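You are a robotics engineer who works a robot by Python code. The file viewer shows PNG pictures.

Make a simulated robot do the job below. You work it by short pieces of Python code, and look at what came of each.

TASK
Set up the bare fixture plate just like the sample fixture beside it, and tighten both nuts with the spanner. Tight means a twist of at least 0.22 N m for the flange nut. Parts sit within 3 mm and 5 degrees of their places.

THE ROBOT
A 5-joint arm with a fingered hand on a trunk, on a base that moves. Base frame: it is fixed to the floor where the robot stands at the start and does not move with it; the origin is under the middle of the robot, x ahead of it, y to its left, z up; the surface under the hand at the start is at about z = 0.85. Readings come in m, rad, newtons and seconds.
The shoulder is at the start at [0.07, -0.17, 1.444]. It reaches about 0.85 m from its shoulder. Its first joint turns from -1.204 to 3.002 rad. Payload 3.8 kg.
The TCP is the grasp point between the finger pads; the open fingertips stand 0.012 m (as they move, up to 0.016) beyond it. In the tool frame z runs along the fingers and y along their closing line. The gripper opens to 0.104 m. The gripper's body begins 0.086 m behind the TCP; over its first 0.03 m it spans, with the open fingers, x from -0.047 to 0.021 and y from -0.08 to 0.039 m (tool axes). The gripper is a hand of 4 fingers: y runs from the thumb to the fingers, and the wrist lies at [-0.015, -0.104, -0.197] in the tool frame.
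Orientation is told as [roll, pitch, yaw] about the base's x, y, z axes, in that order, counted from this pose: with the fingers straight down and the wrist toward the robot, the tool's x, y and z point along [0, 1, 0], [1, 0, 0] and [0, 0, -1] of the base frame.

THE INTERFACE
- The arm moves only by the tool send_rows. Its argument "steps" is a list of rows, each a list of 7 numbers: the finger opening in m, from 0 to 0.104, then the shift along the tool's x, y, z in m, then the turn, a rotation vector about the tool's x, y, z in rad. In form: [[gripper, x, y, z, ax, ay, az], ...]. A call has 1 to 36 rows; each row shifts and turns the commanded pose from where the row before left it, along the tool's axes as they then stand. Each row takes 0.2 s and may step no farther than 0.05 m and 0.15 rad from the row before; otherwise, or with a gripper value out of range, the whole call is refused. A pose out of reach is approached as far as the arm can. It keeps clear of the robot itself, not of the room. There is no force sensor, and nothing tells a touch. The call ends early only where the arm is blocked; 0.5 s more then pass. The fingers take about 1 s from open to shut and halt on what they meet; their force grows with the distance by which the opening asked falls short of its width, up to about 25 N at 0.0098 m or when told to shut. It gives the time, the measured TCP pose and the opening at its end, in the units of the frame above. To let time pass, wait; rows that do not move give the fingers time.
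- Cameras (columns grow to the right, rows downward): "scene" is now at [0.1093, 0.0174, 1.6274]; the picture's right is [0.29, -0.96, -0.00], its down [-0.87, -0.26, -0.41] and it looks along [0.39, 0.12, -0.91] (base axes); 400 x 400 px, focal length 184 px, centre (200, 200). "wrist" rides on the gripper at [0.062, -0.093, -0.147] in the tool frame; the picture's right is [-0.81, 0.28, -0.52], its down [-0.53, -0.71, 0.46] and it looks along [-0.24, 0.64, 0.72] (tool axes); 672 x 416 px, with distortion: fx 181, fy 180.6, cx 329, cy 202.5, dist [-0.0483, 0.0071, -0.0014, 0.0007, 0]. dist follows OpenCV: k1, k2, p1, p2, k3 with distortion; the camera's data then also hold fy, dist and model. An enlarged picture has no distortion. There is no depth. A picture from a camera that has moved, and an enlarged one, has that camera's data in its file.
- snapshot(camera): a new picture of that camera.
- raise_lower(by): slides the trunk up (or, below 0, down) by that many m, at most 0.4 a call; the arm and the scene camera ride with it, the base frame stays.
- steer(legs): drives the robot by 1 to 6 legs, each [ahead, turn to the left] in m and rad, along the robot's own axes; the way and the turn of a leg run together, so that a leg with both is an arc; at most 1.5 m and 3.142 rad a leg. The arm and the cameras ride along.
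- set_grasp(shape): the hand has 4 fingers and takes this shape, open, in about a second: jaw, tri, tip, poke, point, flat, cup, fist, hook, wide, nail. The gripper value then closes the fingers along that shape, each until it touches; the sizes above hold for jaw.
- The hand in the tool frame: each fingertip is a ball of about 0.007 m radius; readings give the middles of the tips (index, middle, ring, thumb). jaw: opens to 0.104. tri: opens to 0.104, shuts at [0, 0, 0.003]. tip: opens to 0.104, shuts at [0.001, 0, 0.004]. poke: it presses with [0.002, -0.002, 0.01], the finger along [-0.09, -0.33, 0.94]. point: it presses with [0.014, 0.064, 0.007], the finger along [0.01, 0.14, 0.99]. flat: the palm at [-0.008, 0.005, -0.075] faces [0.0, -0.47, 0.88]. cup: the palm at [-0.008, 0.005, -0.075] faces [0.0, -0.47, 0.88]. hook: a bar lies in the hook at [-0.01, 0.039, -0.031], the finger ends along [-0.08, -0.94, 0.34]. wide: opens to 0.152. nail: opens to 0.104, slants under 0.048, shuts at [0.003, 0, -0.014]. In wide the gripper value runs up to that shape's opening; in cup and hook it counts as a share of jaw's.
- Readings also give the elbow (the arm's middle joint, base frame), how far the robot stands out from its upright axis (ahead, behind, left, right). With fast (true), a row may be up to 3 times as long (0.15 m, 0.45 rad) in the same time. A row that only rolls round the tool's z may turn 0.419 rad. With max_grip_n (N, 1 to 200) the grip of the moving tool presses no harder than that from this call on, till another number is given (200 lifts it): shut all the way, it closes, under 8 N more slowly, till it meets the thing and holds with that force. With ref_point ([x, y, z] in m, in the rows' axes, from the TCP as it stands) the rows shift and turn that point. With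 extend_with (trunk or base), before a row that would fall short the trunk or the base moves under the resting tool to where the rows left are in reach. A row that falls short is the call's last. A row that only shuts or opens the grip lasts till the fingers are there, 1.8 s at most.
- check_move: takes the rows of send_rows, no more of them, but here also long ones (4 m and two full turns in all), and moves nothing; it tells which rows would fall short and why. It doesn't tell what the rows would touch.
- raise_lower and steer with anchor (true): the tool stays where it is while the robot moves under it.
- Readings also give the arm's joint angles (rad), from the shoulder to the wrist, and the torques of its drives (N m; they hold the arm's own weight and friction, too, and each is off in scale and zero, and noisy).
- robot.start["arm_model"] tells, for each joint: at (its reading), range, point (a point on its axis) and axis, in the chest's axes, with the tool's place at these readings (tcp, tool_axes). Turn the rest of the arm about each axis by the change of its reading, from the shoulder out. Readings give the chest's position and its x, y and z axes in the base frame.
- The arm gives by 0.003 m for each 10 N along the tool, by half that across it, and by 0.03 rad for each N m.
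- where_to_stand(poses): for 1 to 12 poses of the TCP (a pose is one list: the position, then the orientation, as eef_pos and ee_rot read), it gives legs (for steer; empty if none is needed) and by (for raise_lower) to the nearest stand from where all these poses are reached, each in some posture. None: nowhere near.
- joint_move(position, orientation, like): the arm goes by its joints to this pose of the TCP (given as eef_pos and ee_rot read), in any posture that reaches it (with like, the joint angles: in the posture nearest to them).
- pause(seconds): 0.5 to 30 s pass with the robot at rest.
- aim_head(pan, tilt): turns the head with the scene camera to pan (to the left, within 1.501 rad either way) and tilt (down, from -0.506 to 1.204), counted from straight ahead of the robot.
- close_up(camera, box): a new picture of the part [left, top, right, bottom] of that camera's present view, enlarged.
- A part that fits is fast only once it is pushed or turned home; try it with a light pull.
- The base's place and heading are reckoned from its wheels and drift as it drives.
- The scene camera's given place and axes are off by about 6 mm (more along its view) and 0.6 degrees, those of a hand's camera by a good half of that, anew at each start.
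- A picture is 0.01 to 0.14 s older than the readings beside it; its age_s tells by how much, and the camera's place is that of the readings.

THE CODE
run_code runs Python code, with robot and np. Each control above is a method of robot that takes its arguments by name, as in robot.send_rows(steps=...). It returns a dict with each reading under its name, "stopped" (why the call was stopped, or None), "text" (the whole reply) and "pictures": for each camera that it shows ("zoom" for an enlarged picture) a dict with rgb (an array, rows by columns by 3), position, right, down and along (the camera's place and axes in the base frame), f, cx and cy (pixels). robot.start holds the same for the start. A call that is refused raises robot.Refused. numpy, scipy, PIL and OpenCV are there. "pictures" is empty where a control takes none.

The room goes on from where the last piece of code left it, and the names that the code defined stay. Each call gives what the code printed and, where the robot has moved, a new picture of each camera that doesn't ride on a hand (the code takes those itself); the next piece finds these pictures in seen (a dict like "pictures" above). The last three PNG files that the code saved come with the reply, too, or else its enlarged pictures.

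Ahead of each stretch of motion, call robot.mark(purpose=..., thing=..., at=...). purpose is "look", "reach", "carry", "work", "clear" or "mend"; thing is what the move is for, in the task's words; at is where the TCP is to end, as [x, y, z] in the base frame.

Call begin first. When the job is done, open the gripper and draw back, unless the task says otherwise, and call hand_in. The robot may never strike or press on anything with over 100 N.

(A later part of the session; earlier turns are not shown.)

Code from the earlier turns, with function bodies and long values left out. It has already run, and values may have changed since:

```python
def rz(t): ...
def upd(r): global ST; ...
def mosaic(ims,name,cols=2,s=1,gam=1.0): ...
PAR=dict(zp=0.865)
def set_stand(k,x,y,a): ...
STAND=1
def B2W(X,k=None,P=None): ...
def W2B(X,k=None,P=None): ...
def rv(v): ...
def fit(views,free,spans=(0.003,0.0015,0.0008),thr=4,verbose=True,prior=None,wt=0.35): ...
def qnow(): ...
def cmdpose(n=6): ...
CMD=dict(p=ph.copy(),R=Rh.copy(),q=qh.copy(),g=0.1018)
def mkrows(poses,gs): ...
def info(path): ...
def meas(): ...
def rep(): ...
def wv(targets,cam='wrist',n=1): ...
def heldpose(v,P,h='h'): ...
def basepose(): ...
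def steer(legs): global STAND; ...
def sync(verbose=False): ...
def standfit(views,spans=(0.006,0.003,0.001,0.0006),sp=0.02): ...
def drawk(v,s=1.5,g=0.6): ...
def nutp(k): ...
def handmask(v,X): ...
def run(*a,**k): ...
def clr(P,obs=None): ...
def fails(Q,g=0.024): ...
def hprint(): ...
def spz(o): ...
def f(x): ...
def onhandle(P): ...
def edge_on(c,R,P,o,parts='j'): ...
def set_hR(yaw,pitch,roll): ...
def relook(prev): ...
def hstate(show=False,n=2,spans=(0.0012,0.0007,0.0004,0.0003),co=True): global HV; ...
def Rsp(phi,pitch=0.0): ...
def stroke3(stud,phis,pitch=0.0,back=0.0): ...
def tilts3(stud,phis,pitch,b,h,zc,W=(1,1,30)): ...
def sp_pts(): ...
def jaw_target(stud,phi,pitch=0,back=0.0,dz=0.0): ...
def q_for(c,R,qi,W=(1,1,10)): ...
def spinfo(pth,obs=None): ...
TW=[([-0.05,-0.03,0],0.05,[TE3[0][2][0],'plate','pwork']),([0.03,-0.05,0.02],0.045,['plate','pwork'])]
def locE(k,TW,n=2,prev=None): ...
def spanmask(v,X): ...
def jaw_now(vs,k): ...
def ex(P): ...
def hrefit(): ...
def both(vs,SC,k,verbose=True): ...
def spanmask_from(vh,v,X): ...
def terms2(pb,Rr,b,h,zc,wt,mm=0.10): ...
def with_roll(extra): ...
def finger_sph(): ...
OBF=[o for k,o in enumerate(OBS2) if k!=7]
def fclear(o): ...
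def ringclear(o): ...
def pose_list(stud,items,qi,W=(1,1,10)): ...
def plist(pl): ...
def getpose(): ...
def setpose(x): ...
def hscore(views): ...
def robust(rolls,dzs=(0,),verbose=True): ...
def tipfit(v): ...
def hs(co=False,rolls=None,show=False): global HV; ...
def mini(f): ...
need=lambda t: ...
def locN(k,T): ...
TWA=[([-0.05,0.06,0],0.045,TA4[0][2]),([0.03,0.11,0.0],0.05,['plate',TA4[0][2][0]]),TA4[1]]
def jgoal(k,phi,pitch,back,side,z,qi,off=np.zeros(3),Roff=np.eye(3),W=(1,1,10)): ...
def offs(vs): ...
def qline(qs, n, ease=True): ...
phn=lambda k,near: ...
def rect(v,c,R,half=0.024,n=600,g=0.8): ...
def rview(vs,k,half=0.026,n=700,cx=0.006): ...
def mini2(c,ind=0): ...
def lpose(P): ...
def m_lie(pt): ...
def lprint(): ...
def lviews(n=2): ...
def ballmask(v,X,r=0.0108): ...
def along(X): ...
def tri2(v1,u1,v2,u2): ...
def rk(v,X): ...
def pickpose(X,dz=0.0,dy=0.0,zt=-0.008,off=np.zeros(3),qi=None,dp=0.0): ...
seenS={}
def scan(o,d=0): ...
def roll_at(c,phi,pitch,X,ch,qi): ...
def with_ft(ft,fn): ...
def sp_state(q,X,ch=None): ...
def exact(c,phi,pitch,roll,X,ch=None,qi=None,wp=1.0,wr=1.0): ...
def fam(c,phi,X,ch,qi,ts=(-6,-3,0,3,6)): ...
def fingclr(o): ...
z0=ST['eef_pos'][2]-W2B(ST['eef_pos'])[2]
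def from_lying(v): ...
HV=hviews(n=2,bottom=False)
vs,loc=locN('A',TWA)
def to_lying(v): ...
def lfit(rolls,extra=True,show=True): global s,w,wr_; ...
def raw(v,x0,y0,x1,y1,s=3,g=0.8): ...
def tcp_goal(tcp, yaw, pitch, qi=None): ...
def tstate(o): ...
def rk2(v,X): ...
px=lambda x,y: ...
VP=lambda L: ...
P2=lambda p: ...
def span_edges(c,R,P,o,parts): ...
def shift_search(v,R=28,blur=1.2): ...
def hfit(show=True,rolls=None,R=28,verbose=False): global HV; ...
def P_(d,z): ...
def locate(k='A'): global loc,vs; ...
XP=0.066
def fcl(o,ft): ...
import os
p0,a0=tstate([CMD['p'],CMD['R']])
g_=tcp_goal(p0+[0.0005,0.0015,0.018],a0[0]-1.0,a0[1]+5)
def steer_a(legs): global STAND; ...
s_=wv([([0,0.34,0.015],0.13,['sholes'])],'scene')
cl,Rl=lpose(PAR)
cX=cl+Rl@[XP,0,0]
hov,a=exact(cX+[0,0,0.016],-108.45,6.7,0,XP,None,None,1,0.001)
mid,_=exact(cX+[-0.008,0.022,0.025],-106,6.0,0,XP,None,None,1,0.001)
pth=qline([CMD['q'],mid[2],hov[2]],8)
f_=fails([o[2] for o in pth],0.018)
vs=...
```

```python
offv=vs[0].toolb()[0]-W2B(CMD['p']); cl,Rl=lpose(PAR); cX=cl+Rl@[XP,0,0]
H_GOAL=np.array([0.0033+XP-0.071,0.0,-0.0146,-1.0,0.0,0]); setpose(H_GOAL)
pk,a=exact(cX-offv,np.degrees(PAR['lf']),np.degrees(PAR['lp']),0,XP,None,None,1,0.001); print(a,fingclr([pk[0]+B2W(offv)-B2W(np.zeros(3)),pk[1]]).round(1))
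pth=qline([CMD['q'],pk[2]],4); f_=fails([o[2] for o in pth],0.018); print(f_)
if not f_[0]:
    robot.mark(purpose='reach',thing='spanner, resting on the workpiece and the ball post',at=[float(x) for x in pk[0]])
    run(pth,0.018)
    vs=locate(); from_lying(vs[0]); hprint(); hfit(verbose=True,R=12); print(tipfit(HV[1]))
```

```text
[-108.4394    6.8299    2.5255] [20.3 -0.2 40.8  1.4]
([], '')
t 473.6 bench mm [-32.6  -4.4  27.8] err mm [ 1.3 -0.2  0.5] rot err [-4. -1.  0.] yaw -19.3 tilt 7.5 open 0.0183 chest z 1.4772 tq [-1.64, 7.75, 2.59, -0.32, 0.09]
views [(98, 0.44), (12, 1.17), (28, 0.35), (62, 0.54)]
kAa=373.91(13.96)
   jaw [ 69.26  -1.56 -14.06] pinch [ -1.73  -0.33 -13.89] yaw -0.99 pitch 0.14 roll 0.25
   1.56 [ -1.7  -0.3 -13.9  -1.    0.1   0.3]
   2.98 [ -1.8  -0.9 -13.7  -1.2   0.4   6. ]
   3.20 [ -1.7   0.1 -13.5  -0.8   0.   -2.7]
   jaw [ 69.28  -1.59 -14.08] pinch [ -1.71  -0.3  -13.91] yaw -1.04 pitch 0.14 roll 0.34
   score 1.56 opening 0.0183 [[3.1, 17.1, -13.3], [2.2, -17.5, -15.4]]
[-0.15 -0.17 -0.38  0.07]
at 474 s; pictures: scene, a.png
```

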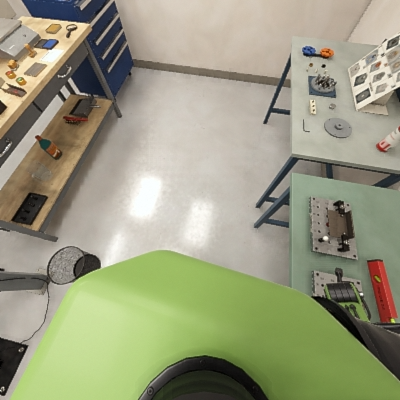

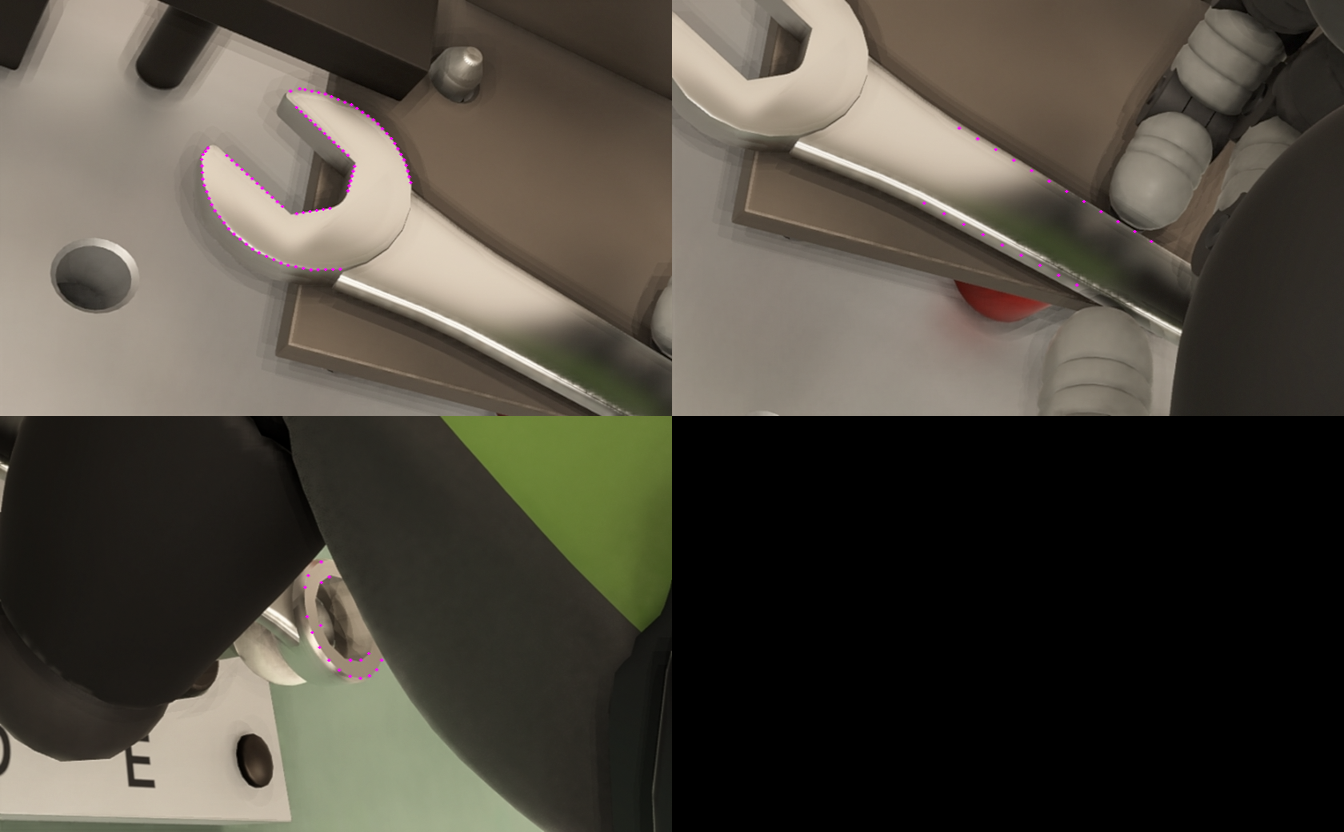

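```python
p0,a0=tstate([CMD['p'],CMD['R']])
g_=tcp_goal(p0+[0,0,-0.0009],a0[0],a0[1])
rows=mkrows([g_[:2]],[0.018])+[[0.0075,0,0,0,0,0,0]]
upd(robot.send_rows(steps=rows,max_grip_n=3)); CMD.update(p=g_[0].copy(),R=g_[1].copy(),q=g_[2].copy(),g=0.0075); sync(); rep()
hfit(verbose=True,R=16); print(tipfit(HV[1])); spinfo([[*meas(),qnow()]])
```

```text
t 474.9 bench mm [-33.   -5.2  26.9] err mm [ 0.9 -0.9  0.7] rot err [-3.  0.  2.] yaw -19.2 tilt 7.4 open 0.0111 chest z 1.4772 tq [-1.93, 8.37, 2.91, -0.4, 0.07]
   1.60 [ -1.1   0.3 -15.1  -1.1   0.1   0.2]
   2.20 [ -1.1   0.4 -14.9  -0.9   0.1  -0.6]
   2.90 [ -1.2  -0.5 -15.   -1.3   0.5   6. ]
   jaw [ 69.89  -1.07 -15.25] pinch [ -1.1    0.29 -15.13] yaw -1.10 pitch 0.10 roll 0.21
   score 1.60 opening 0.0111 [[4.2, 11.8, -13.8], [2.8, -13.9, -15.3]]
[-0.71  0.44  0.06  1.34]
tcp [-33.  -5.  27.] jaw [-11.1  62.6  33.5] phi -108.2 pitch 6.9 roll 2.2 clr -2 -0 [-0.57  0.65  1.7  -1.5   2.04]
at 475 s; pictures: scene, a.png
```

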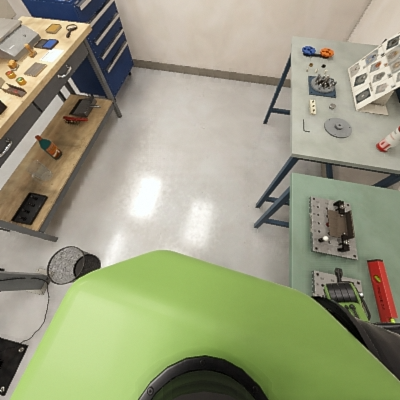

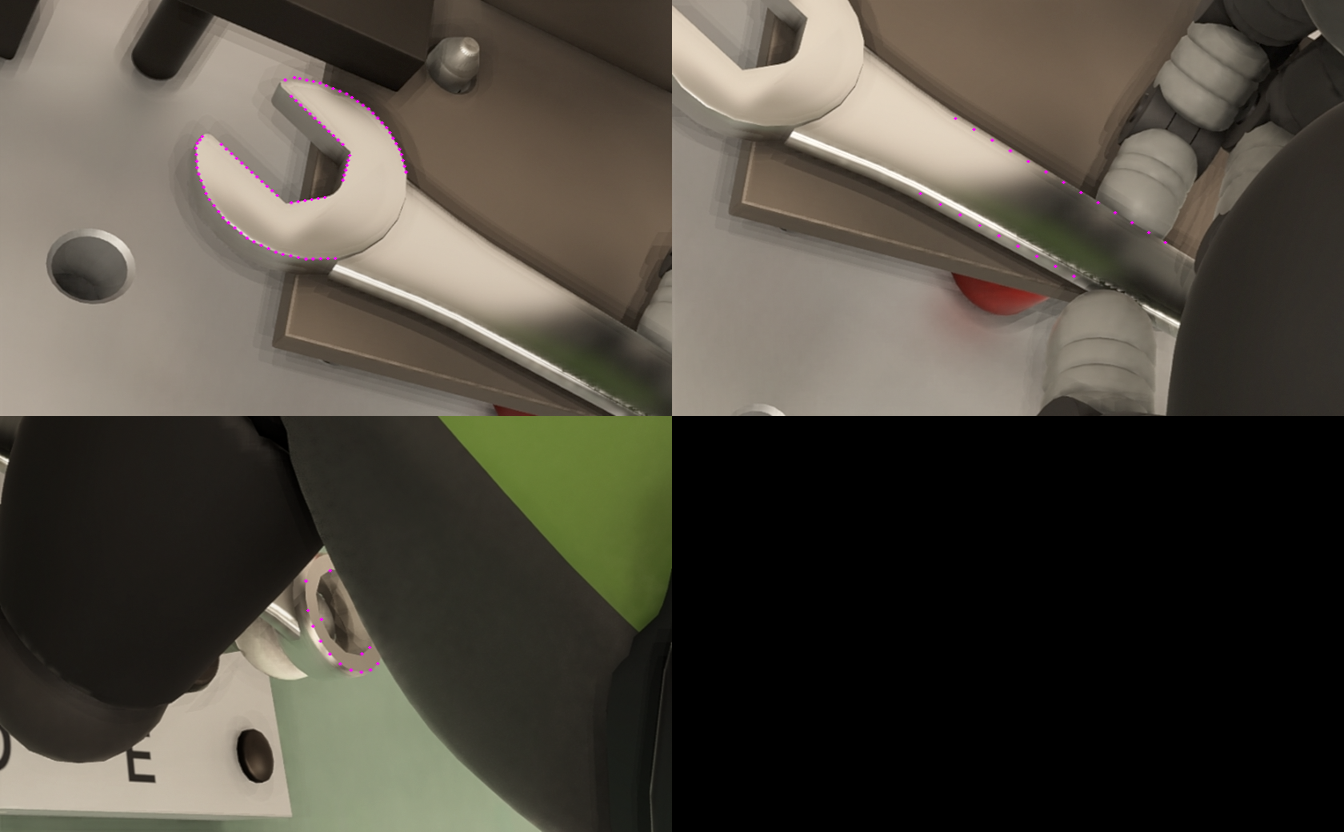

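```python
p0,a0=tstate([CMD['p'],CMD['R']])
g_=tcp_goal(p0+[0,0,0.0095],a0[0],a0[1]-1.5); pth=qline([CMD['q'],g_[2]],4); f_=fails([o[2] for o in pth],0.0075); print(f_)
if not f_[0]:
    robot.mark(purpose='carry',thing='spanner to the first flange nut',at=[float(x) for x in B2W(np.array([-0.008,0.016,0.032]))])
    run(pth,0.0075); hfit(verbose=True); spinfo([[*meas(),qnow()]])
```

```text
([], '')
t 476.0 bench mm [-33.9  -4.9  36.7] err mm [ 0.  -0.5  1. ] rot err [-4. -0.  1.] yaw -19.2 tilt 6.3 open 0.0105 chest z 1.4772 tq [-2.28, 8.6, 2.77, -0.44, 0.12]
   1.18 [ -1.2   0.5 -14.9  -1.2   3.3  -0.3]
   1.18 [ -1.2   0.5 -14.9  -1.2   3.3  -0.3]
   3.06 [ -0.9   2.  -12.5  -0.1   3.    3.6]
   jaw [ 69.71  -1.05 -19.05] pinch [ -1.16   0.49 -14.92] yaw -1.24 pitch 3.33 roll -0.28
   score 1.18 opening 0.0105 [[2.5, 12.5, -14.1], [3.2, -13.4, -15.2]]
tcp [-34.  -5.  37.] jaw [-12.2  63.   48.9] phi -108.0 pitch 2.2 roll 3.2 clr 1 9 [-0.6   0.67  1.75 -1.51  2.08]
at 476 s; pictures: scene, a.png
```

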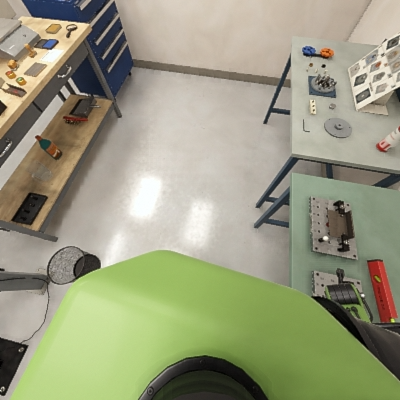

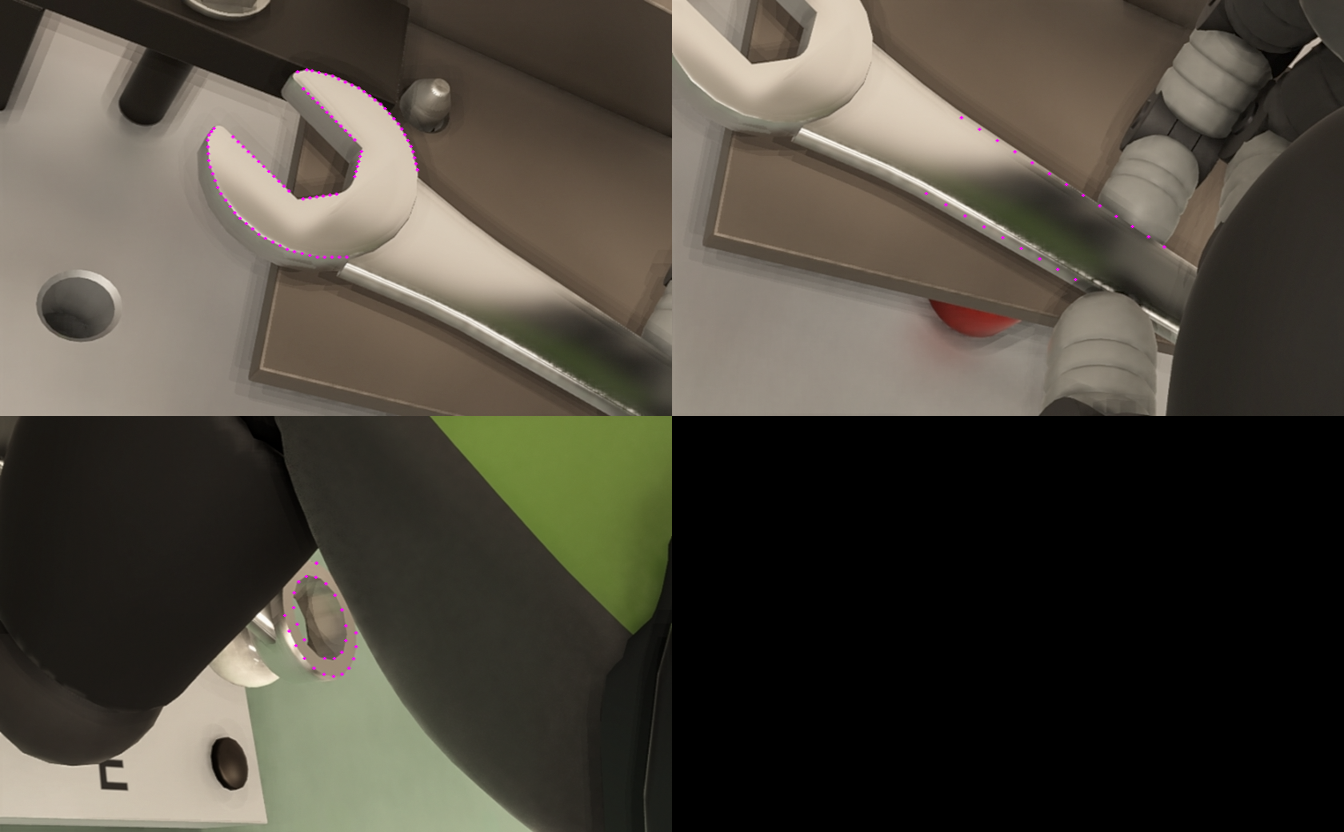

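```python
upd(robot.pause(seconds=0.6)); rep(); hfit(False,R=16); vs=locate(); cv,Rv=heldpose(vs[0],PAR); print('jaw',cv*1e3,'ring',(cv+Rv@[0.151,0,0])*1e3)
mosaic([drawk(HV[0],1.0,0.8),drawk(HV[2],1.0,1.1)],'a.png',2)
```

```text
t 476.6 bench mm [-33.8  -4.9  36.6] err mm [-0.  -0.6  0.7] rot err [-4.  0.  2.] yaw -19.2 tilt 6.3 open 0.0105 chest z 1.4772 tq [-1.5, 8.07, 2.68, -0.41, 0.05]
   jaw [ 69.71  -0.99 -19.12] pinch [ -1.15   0.5  -14.9 ] yaw -1.21 pitch 3.41 roll -0.23
   score 1.17 opening 0.0105 [[2.5, 12.5, -14.1], [3.2, -13.4, -15.2]]
views [(100, 0.53), (13, 2.05), (37, 0.44), (73, 0.64)]
kAa=373.27(14.63)
jaw [-13.1465  63.7231  48.0777] ring [-60.0058 -79.7088  53.7785]
at 477 s; pictures: scene, a.png
```

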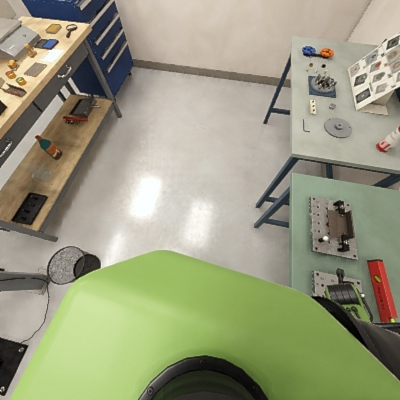

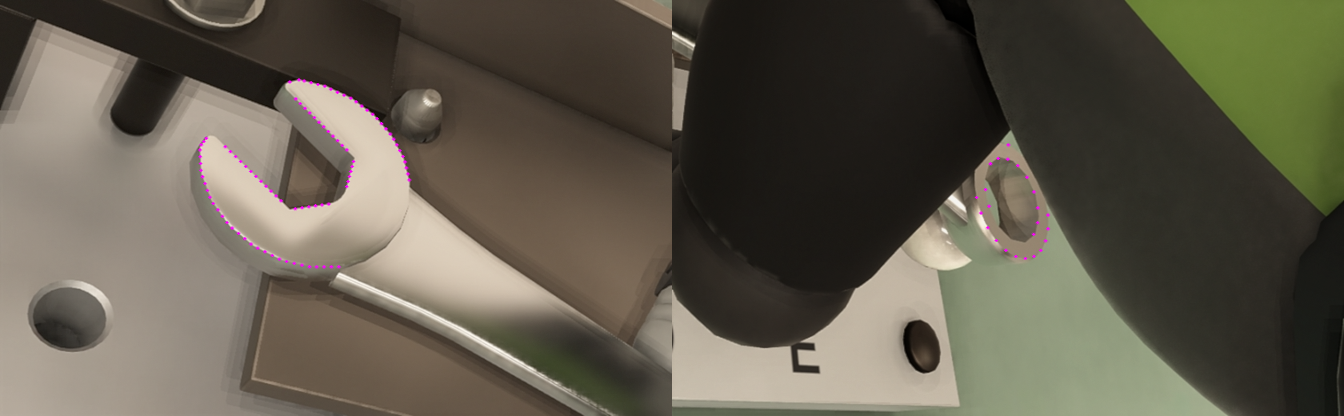

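```python
def jg(k,phi,pitch,back,side,z,qi=None,off=None,Roff=None):
    off=OFF[0] if off is None else off; Roff=OFF[1] if Roff is None else Roff
    n_=nutp(k); a=np.radians(phi)+PAR['jA']
    c=np.array([n_[0],n_[1],z])+rz(a)@np.array([back,side,0])-off
    R=Roff.T@Rsp(phi,pitch)
    o,ang=exact(c,np.degrees(np.arctan2(R[1,0],R[0,0])),np.degrees(np.arcsin(R[2,0])),0,0,None,qi,1,0.001)
    return o
def vis(o):
    c,R=spz(o); return c+OFF[0],OFF[1]@R
def jshow(pth,k):
    for o in pth:
        c,R=vis(o); a=np.arctan2(R[1,0],R[0,0])+PAR['jA']; d=rz(a).T@(c-nutp(k)); b=R@rz(PAR['jA'])[:,1]
        rg=c+R@[0.151,0,-0.0067]; C,r=finger_sph(); P=W2B(o[0]+C@o[1].T)+OFF[0]
        print('back %.1f side %.1f z %.1f phi %.1f pitch %.1f roll %.1f jawtilt %.1f | ring bottom %.1f, %.0f from ball | finger flange %.1f other %.1f'%(d[0]*1e3,d[1]*1e3,c[2]*1e3,np.degrees(a-PAR['jA']),np.degrees(np.arcsin(R[2,0])),np.degrees(np.arcsin(R[2,1])),np.degrees(np.arcsin(b[2])),rg[2]*1e3,np.hypot(rg[0]+0.06,rg[1]+0.08)*1e3,(clr(P,[OBF[2]])-r).min()*1e3,(np.minimum(clr(P,OBF[:2]+OBF[3:]),np.linalg.norm(P-[-0.06,-0.08,0.039],axis=1)-0.01)-r).min()*1e3),o[2].round(2))
OFF=offs(vs); print(OFF[0]*1e3)
phA=phn('A',-113); print(phA)
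jshow([jg('A',phA,p,0.0012,0,z) for p,z in[(1,0.057),(0,0.052),(2,0.046),(0,0.046),(-2,0.046)]],'A')
m1=jg('A',-109,1.8,0.028,-0.0135,0.0555); m2=jg('A',-112,1.2,0.012,-0.005,0.058); g_=jg('A',phA,0.8,0.0012,0,0.0568)
pth=qline([CMD['q'],m1[2],m2[2],g_[2]],10); jshow(pth,'A')
f_=fails([o[2] for o in pth],0.0075); print(f_)
```

```text
[-1.2033  0.2403 -0.2938]
-113.77102467278169
back 1.2 side -0.0 z 57.0 phi -113.8 pitch 1.0 roll 6.9 jawtilt 7.0 | ring bottom 53.0, 28 from ball | finger flange 11.3 other 15.5 [-0.5   0.68  1.68 -1.58  2.11]
back 1.2 side -0.0 z 52.0 phi -113.8 pitch -0.0 roll 6.1 jawtilt 5.9 | ring bottom 45.3, 28 from ball | finger flange 8.7 other 9.5 [-0.5   0.68  1.66 -1.55  2.12]
back 1.2 side -0.0 z 46.0 phi -113.8 pitch 2.0 roll 6.2 jawtilt 6.6 | ring bottom 44.6, 28 from ball | finger flange 7.3 other 5.8 [-0.48  0.66  1.63 -1.56  2.08]
back 1.2 side -0.0 z 46.0 phi -113.8 pitch -0.0 roll 5.6 jawtilt 5.4 | ring bottom 39.3, 28 from ball | finger flange 6.2 other 3.6 [-0.5   0.67  1.64 -1.53  2.12]
back 1.2 side -0.0 z 46.0 phi -113.8 pitch -2.0 roll 4.8 jawtilt 4.2 | ring bottom 34.1, 28 from ball | finger flange 5.2 other 1.3 [-0.51  0.67  1.64 -1.49  2.15]
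back 29.8 side -17.8 z 50.9 phi -108.3 pitch 1.9 roll 3.7 jawtilt 4.1 | ring bottom 49.3, 2 from ball | finger flange 29.0 other 11.0 [-0.6   0.68  1.76 -1.52  2.09]
back 28.1 side -15.7 z 54.0 phi -108.6 pitch 1.8 roll 4.2 jawtilt 4.5 | ring bottom 51.9, 4 from ball | finger flange 28.6 other 13.8 [-0.6   0.68  1.76 -1.53  2.09]
back 28.1 side -13.2 z 55.6 phi -109.1 pitch 1.8 roll 4.6 jawtilt 4.9 | ring bottom 53.7, 4 from ball | finger flange 28.3 other 15.4 [-0.6   0.69  1.76 -1.54  2.1 ]
back 26.6 side -10.8 z 56.2 phi -109.8 pitch 1.9 roll 5.0 jawtilt 5.3 | ring bottom 54.4, 6 from ball | finger flange 27.2 other 16.0 [-0.59  0.69  1.76 -1.55  2.1 ]
back 21.5 side -8.3 z 57.0 phi -110.7 pitch 1.7 roll 5.5 jawtilt 5.8 | ring bottom 54.7, 10 from ball | finger flange 24.3 other 16.5 [-0.57  0.69  1.74 -1.56  2.11]
back 15.3 side -6.1 z 57.8 phi -111.6 pitch 1.4 roll 6.0 jawtilt 6.1 | ring bottom 54.7, 15 from ball | finger flange 21.0 other 16.8 [-0.55  0.69  1.73 -1.57  2.11]
back 10.3 side -4.3 z 58.0 phi -112.2 pitch 1.1 roll 6.3 jawtilt 6.4 | ring bottom 54.3, 20 from ball | finger flange 17.9 other 16.8 [-0.53  0.69  1.71 -1.57  2.11]
back 6.5 side -2.6 z 57.8 phi -112.9 pitch 1.0 roll 6.5 jawtilt 6.6 | ring bottom 53.7, 23 from ball | finger flange 15.2 other 16.3 [-0.52  0.68  1.7  -1.58  2.11]
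back 3.5 side -1.1 z 57.3 phi -113.4 pitch 0.9 roll 6.7 jawtilt 6.7 | ring bottom 52.9, 26 from ball | finger flange 12.9 other 15.7 [-0.51  0.68  1.69 -1.58  2.11]
back 1.2 side -0.0 z 56.8 phi -113.8 pitch 0.8 roll 6.9 jawtilt 6.8 | ring bottom 52.3, 28 from ball | finger flange 11.1 other 15.1 [-0.5   0.68  1.68 -1.58  2.11]
([], '')
at 477 s; pictures: scene
```

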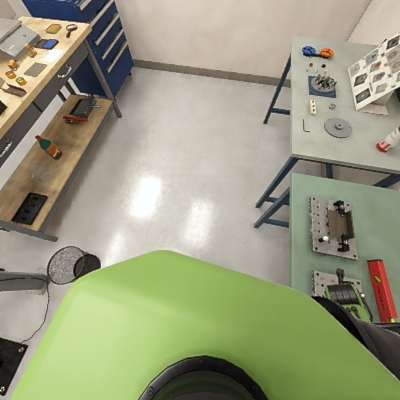

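```python
p0,a0=tstate([CMD['p'],CMD['R']])
g_=tcp_goal(p0+[0,0.002,0.010],a0[0],a0[1]); pth=qline([CMD['q'],g_[2]],5); jshow(pth[-1:],'A'); f_=fails([o[2] for o in pth],0.0075); print(f_)
if not f_[0]:
    run(pth,0.0075); hfit(False,R=20)
    if abs(getpose()[4])<6 and abs(getpose()[5])<5:
        steer([[0.0,float(np.radians(-5.5))]])
        s_=wv([([0,0.34,0.015],0.13,['sholes'])],'scene');standfit(s_); print(basepose())
        hfit(R=24); spinfo([[*meas(),qnow()]])
```

```text
back 29.8 side -20.2 z 58.0 phi -108.0 pitch 2.2 roll 4.2 jawtilt 4.6 | ring bottom 57.1, 2 from ball | finger flange 33.9 other 18.4 [-0.6   0.69  1.79 -1.55  2.09]
([], '')
t 477.8 bench mm [-34.7  -2.   46.2] err mm [-1.   0.3  0.3] rot err [-1.  2.  1.] yaw -19.2 tilt 6.5 open 0.0105 chest z 1.4772 tq [-2.04, 8.5, 2.79, -0.5, 0.11]
   jaw [ 69.7   -0.97 -19.23] pinch [ -1.15   0.51 -14.9 ] yaw -1.20 pitch 3.50 roll -0.26
   score 1.34 opening 0.0105 [[2.5, 12.5, -14.1], [3.2, -13.4, -15.2]]
cmd vs model [-0.3  1.6 -0.4] q diff [-0.001 -0.001  0.     0.002  0.   ] fit 0.53
base (array([-0.5231, -0.1197,  0.6113]), np.float64(79.6892647095413))
t 478.9 bench mm [-24.  -48.1  43.5] err mm [ 0.7  1.1 -1.7] rot err [-1.  1.  0.] yaw -24.6 tilt 6.5 open 0.0105 chest z 1.4788 tq [-1.77, 8.32, 2.72, -0.57, 0.03]
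stand change [ 0.3  0.2 -0.1] med [0.6] {'s340': [-0.0, -0.0, -0.1, 0.0, 0.1, -0.0]}
(array([-0.5234, -0.1198,  0.6113]), np.float64(79.69258869633587))
   jaw [ 69.73  -1.03 -19.39] pinch [ -1.12   0.5  -14.94] yaw -1.24 pitch 3.59 roll -0.16
   score 1.32 opening 0.0105 [[2.5, 12.5, -14.1], [3.2, -13.4, -15.2]]
tcp [-24. -48.  43.] jaw [ 3.4 17.4 56.2] phi -113.3 pitch 1.8 roll 3.8 clr 13 16 [-0.61  0.69  1.78 -1.54  2.09]
at 479 s; pictures: scene, a.png
```

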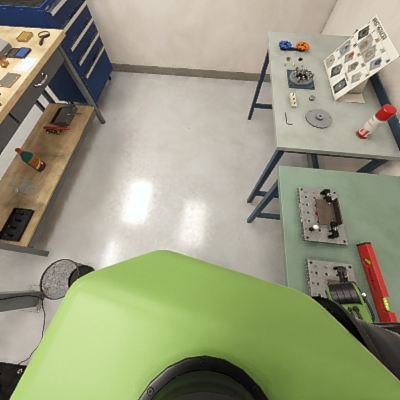

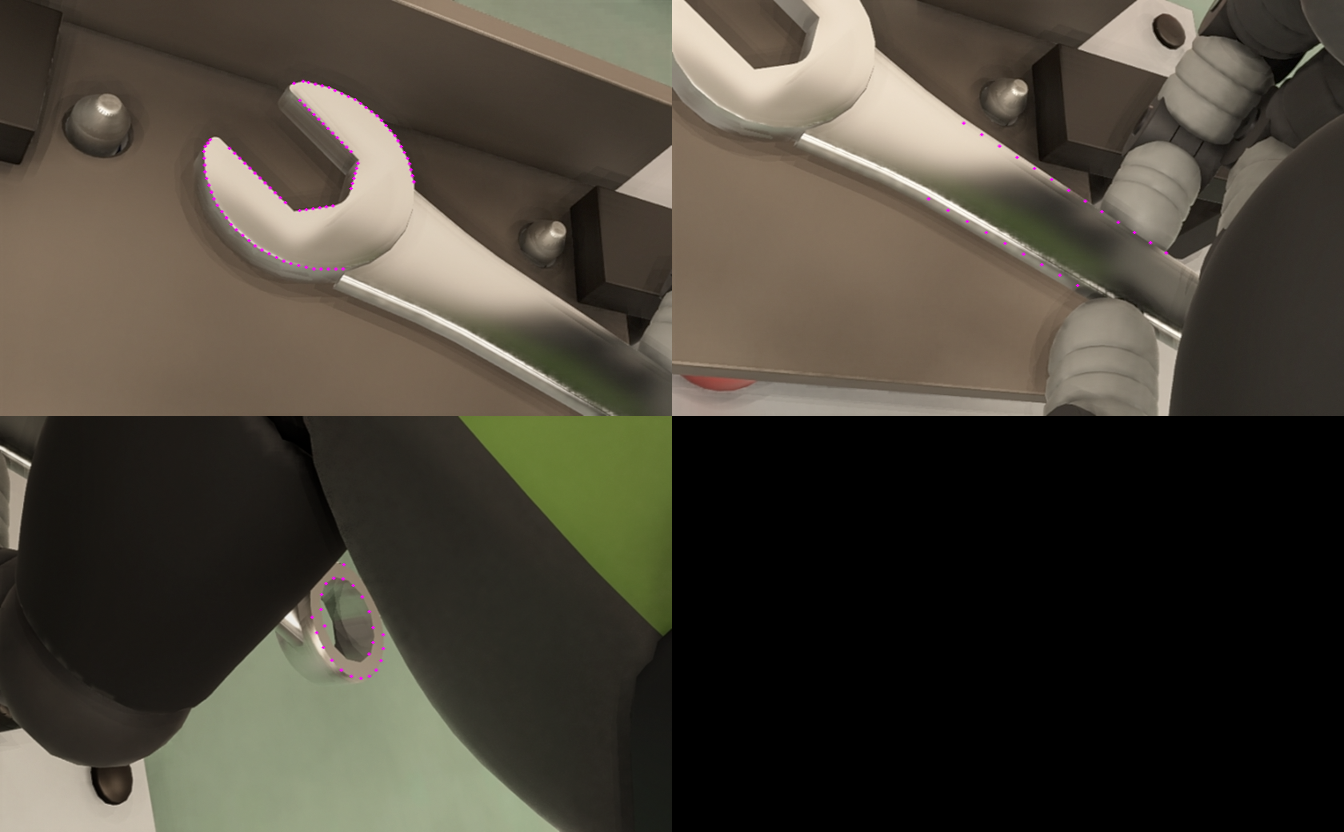

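```python
OFF=(np.array([-0.0005,0.0002,-0.0004]),np.eye(3))
m1=jg('A',-113.5,1.8,0.026,-0.009,0.0585); g_=jg('A',phA,1.0,0.0012,0,0.0568)
pth=qline([CMD['q'],m1[2],g_[2]],10); jshow(pth,'A'); jshow([jg('A',phA,p,0.0012,0,z) for p,z in[(1,0.052),(1.5,0.046),(0,0.046)]],'A')
f_=fails([o[2] for o in pth],0.0075); print(f_)
if not f_[0]:
    run(pth,0.0075); hfit(False,R=20)
    vs=locate(); jaw_now(vs,'A'); mosaic([drawk(vs[-1],1.1,0.8),drawk(HV[0],1.1,0.8)],'a.png',2); rview(vs,'A')
```

```text
back 58.5 side 20.7 z 57.1 phi -113.5 pitch 2.0 roll 3.4 jawtilt 3.8 | ring bottom 55.6, 38 from ball | finger flange 27.8 other 16.9 [-0.59  0.67  1.78 -1.55  2.07]
back 55.0 side 14.7 z 56.5 phi -113.6 pitch 2.2 roll 3.0 jawtilt 3.5 | ring bottom 55.7, 31 from ball | finger flange 30.0 other 17.2 [-0.57  0.66  1.78 -1.57  2.06]
back 50.3 side 8.0 z 56.1 phi -113.7 pitch 2.4 roll 2.6 jawtilt 3.1 | ring bottom 55.8, 24 from ball | finger flange 31.9 other 17.1 [-0.54  0.65  1.77 -1.58  2.04]
back 44.1 side 1.5 z 56.1 phi -113.7 pitch 2.4 roll 2.1 jawtilt 2.7 | ring bottom 55.8, 16 from ball | finger flange 32.9 other 17.2 [-0.52  0.64  1.77 -1.59  2.02]
back 36.6 side -4.2 z 56.7 phi -113.6 pitch 2.3 roll 1.8 jawtilt 2.3 | ring bottom 56.0, 8 from ball | finger flange 32.5 other 17.7 [-0.49  0.63  1.76 -1.6   2.  ]
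back 27.9 side -8.3 z 58.1 phi -113.5 pitch 1.9 roll 1.6 jawtilt 2.0 | ring bottom 56.4, 6 from ball | finger flange 30.8 other 18.6 [-0.47  0.63  1.75 -1.6   1.99]
back 19.3 side -9.7 z 59.1 phi -113.5 pitch 1.5 roll 1.6 jawtilt 1.9 | ring bottom 56.4, 12 from ball | finger flange 27.2 other 19.2 [-0.45  0.63  1.74 -1.6   1.98]
back 12.0 side -7.2 z 58.4 phi -113.6 pitch 1.3 roll 1.8 jawtilt 2.1 | ring bottom 55.2, 18 from ball | finger flange 21.2 other 18.2 [-0.43  0.63  1.71 -1.59  1.97]
back 5.9 side -3.4 z 57.4 phi -113.7 pitch 1.2 roll 2.1 jawtilt 2.3 | ring bottom 53.7, 23 from ball | finger flange 14.9 other 16.9 [-0.41  0.64  1.69 -1.58  1.97]
back 1.2 side -0.0 z 56.8 phi -113.8 pitch 1.0 roll 2.4 jawtilt 2.5 | ring bottom 52.7, 28 from ball | finger flange 9.8 other 16.1 [-0.4   0.64  1.67 -1.57  1.97]
back 1.2 side -0.0 z 52.0 phi -113.8 pitch 1.0 roll 2.0 jawtilt 2.2 | ring bottom 47.9, 28 from ball | finger flange 7.5 other 11.4 [-0.4   0.64  1.65 -1.55  1.96]
back 1.2 side -0.0 z 46.0 phi -113.8 pitch 1.5 roll 1.6 jawtilt 1.9 | ring bottom 43.3, 28 from ball | finger flange 4.9 other 6.0 [-0.39  0.63  1.63 -1.54  1.95]
back 1.2 side -0.0 z 46.0 phi -113.8 pitch -0.0 roll 1.2 jawtilt 1.2 | ring bottom 39.3, 28 from ball | finger flange 4.1 other 4.3 [-0.4   0.63  1.63 -1.51  1.98]
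([], '')
t 481.4 bench mm [-9.4 14.  42.6] err mm [-0.3  0.3 -0.9] rot err [ 1.  1. -2.] yaw -25.1 tilt 5.0 open 0.0105 chest z 1.4782 tq [0.15, 9.15, 3.2, -0.42, 0.13]
   jaw [ 69.64  -1.04 -20.06] pinch [ -1.14   0.54 -14.82] yaw -1.28 pitch 4.23 roll -0.30
   score 1.21 opening 0.0105 [[2.5, 12.5, -14.1], [3.2, -13.4, -15.2]]
views [(115, 0.42), (10, 0.45), (18, 0.56), (21, 0.32)]
kAa=389.36(28.27)
jaw from nut: back 0.22 side -0.64 z 57.20 | phi -113.97 nut 22.31 nut-jaw 1.12 pitch 0.4 roll 2.5 | vision-reading [-0.3  1.2  0.2]
at 481 s; pictures: scene, a.png, r.png
```

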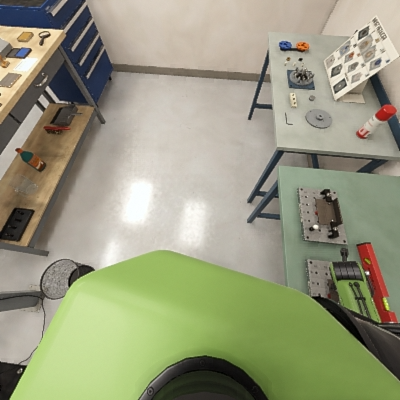

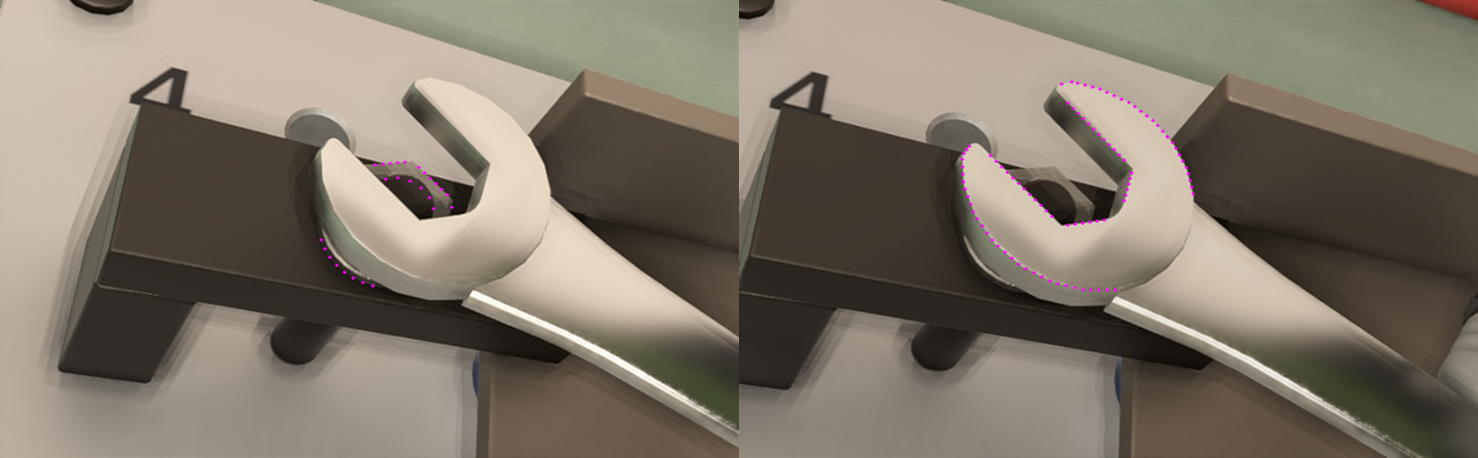

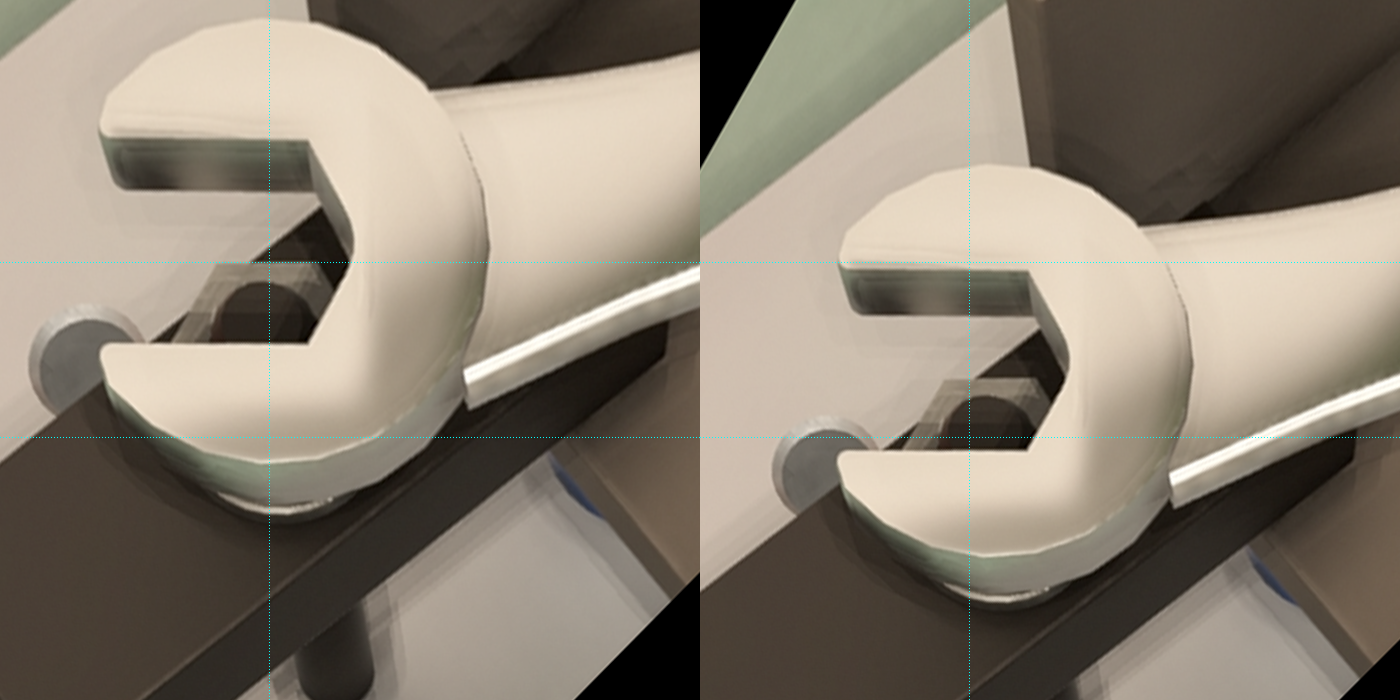

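```python
PAR['kAa']=np.radians(21.6); phA=phn('A',-113); OFF=offs(vs); print(phA,OFF[0]*1e3)
def locN(k,T,ang=False):
    n_=nutp(k)
    vs=wv(T+[(n_+[0,0,0.003],0.016,['nut'+k])],n=2)
    for v in vs: v.keep=lambda v,X: handmask(v,X)&spanmask(v,X)
    pz=vs[0].pose; loc={f'n{pz}_{j}':0.003 for j in range(6)}
    fit(vs[:-1],loc,(0.002,0.001,0.0005),prior={j:0 for j in loc},thr=2.5,verbose=False)
    fit(vs,{**loc,**({'k'+k+'a':.05} if ang else {})},(0.0005,0.0003,0.0002),prior={j:0 for j in loc},thr=2.5)
    return vs,loc
def locate(k='A',ang=False):
    global vs,loc
    vs,loc=locN(k,TWA if k=='A' else TW,ang); return vs
g_=jg('A',phA,1.0,0.0012,0,0.0520); pth=qline([CMD['q'],g_[2]],3); jshow(pth,'A')
f_=fails([o[2] for o in pth],0.0075); print(f_)
if not f_[0]:
    robot.mark(purpose='carry',thing='spanner onto the first flange nut',at=[float(x) for x in jg('A',phA,1.0,0.001,0,0.0455)[0]])
    run(pth,0.0075); hfit(False,R=14)
    vs=locate(); jaw_now(vs,'A'); mosaic([drawk(vs[-1],1.1,0.8),drawk(HV[0],1.1,0.8)],'a.png',2); rview(vs,'A',half=0.018,cx=0.002)
```

```text
-113.55788734623195 [-0.3182  1.0839 -0.4867]
back 0.5 side -0.4 z 55.7 phi -113.8 pitch 0.6 roll 2.4 jawtilt 2.5 | ring bottom 50.4, 28 from ball | finger flange 8.8 other 14.5 [-0.4   0.64  1.66 -1.57  1.96]
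back 0.9 side -0.2 z 53.5 phi -113.7 pitch 0.8 roll 2.3 jawtilt 2.4 | ring bottom 49.0, 28 from ball | finger flange 7.7 other 12.7 [-0.39  0.64  1.66 -1.56  1.95]
back 1.2 side -0.0 z 52.0 phi -113.6 pitch 1.0 roll 2.2 jawtilt 2.4 | ring bottom 47.9, 28 from ball | finger flange 7.0 other 11.4 [-0.39  0.64  1.65 -1.56  1.95]
([], '')
t 482.8 bench mm [-7.7 12.6 39.9] err mm [1.1 0.1 1. ] rot err [ 2. -2. -3.] yaw -24.8 tilt 5.5 open 0.0105 chest z 1.4782 tq [0.01, 9.31, 3.29, -0.43, 0.11]
   jaw [ 69.61  -1.   -20.62] pinch [ -1.15   0.45 -14.91] yaw -1.18 pitch 4.60 roll -0.19
   score 1.23 opening 0.0105 [[2.5, 12.5, -14.1], [3.2, -13.4, -15.2]]
views [(110, 0.42), (10, 1.2), (17, 0.84), (22, 0.44)]

jaw from nut: back 1.30 side 0.24 z 53.61 | phi -113.58 nut 21.60 nut-jaw 0.02 pitch 0.5 roll 2.2 | vision-reading [-1.5  0.8 -0.6]
at 483 s; pictures: scene, a.png, r.png
```

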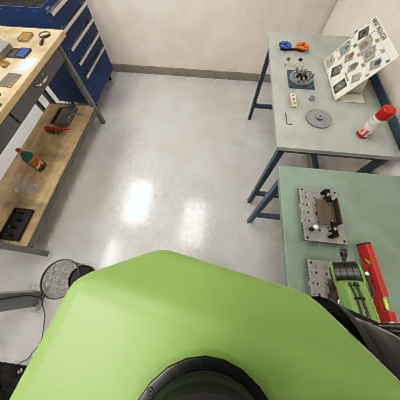

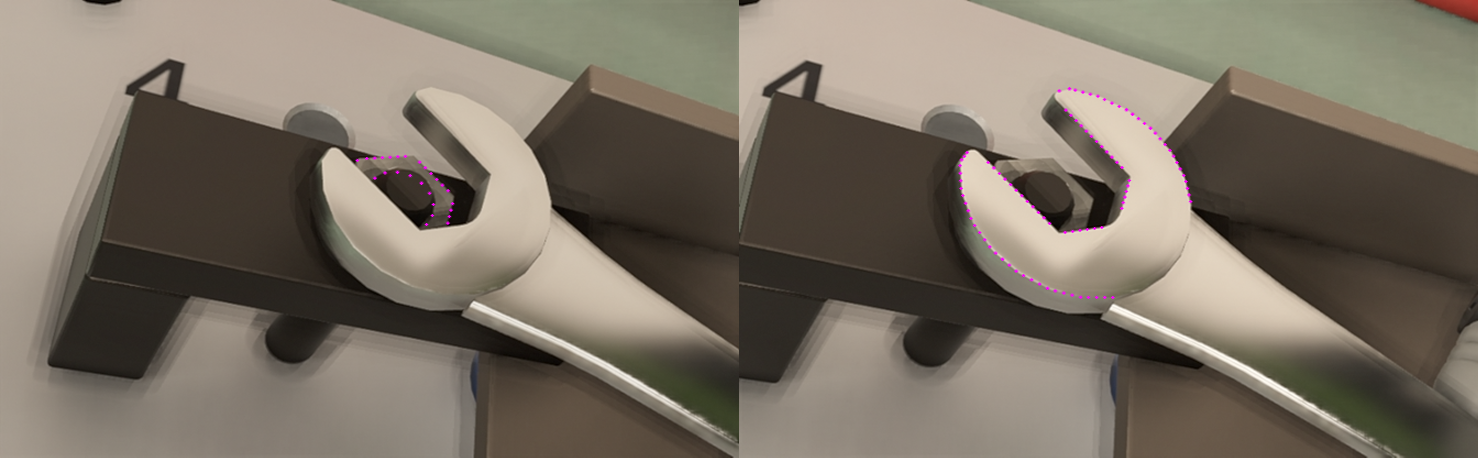

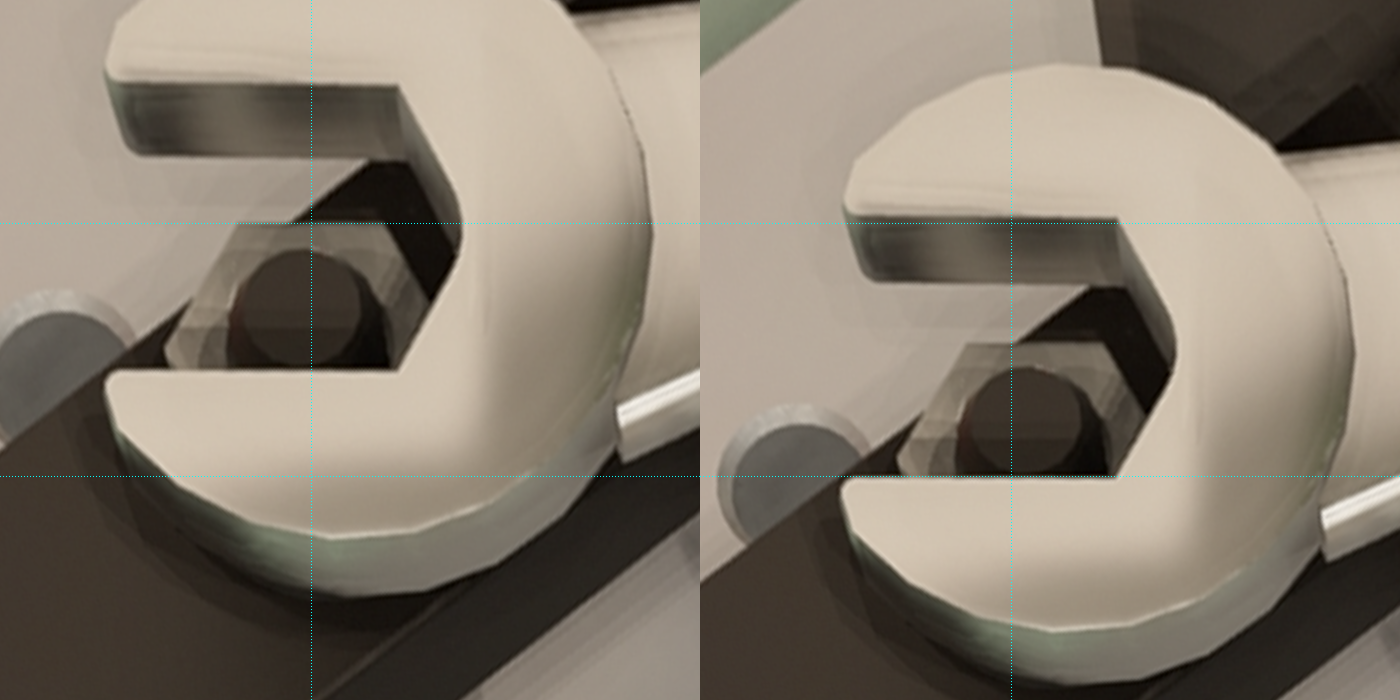

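```python
OFF=offs(vs); print(OFF[0]*1e3)
g_=jg('A',phA,1.0,0.0012,-0.0001,0.0486); pth=qline([CMD['q'],g_[2]],4); jshow(pth[-1:],'A')
f_=fails([o[2] for o in pth],0.0075); print(f_)
if not f_[0]:
    run(pth,0.0075); hfit(False,R=14)
    vs=locate(); jaw_now(vs,'A'); rview(vs,'A',half=0.018,cx=0.002)
```

```text
[-0.1464  1.0081  0.2335]
back 1.2 side -0.1 z 48.6 phi -113.6 pitch 1.0 roll 1.9 jawtilt 2.1 | ring bottom 44.5, 28 from ball | finger flange 5.3 other 8.1 [-0.38  0.63  1.63 -1.55  1.94]
([], '')
t 484.1 bench mm [-8.3 12.4 35.5] err mm [ 0.8 -0.1  0.7] rot err [ 4. -2. -1.] yaw -24.6 tilt 5.7 open 0.0105 chest z 1.4782 tq [0.13, 8.59, 3.4, -0.38, 0.06]
   jaw [ 69.24  -0.59 -23.65] pinch [ -1.18   0.46 -14.67] yaw -0.85 pitch 7.24 roll -0.15
   score 1.11 opening 0.0105 [[2.5, 12.5, -14.1], [3.2, -13.4, -15.2]]
views [(111, 0.47), (9, 0.99), (19, 0.62), (22, 0.47)]

jaw from nut: back 1.47 side 1.13 z 51.90 | phi -113.77 nut 21.60 nut-jaw 0.22 pitch -1.8 roll 2.0 | vision-reading [-0.6  0.5 -0.5]
at 484 s; pictures: scene, r.png
```

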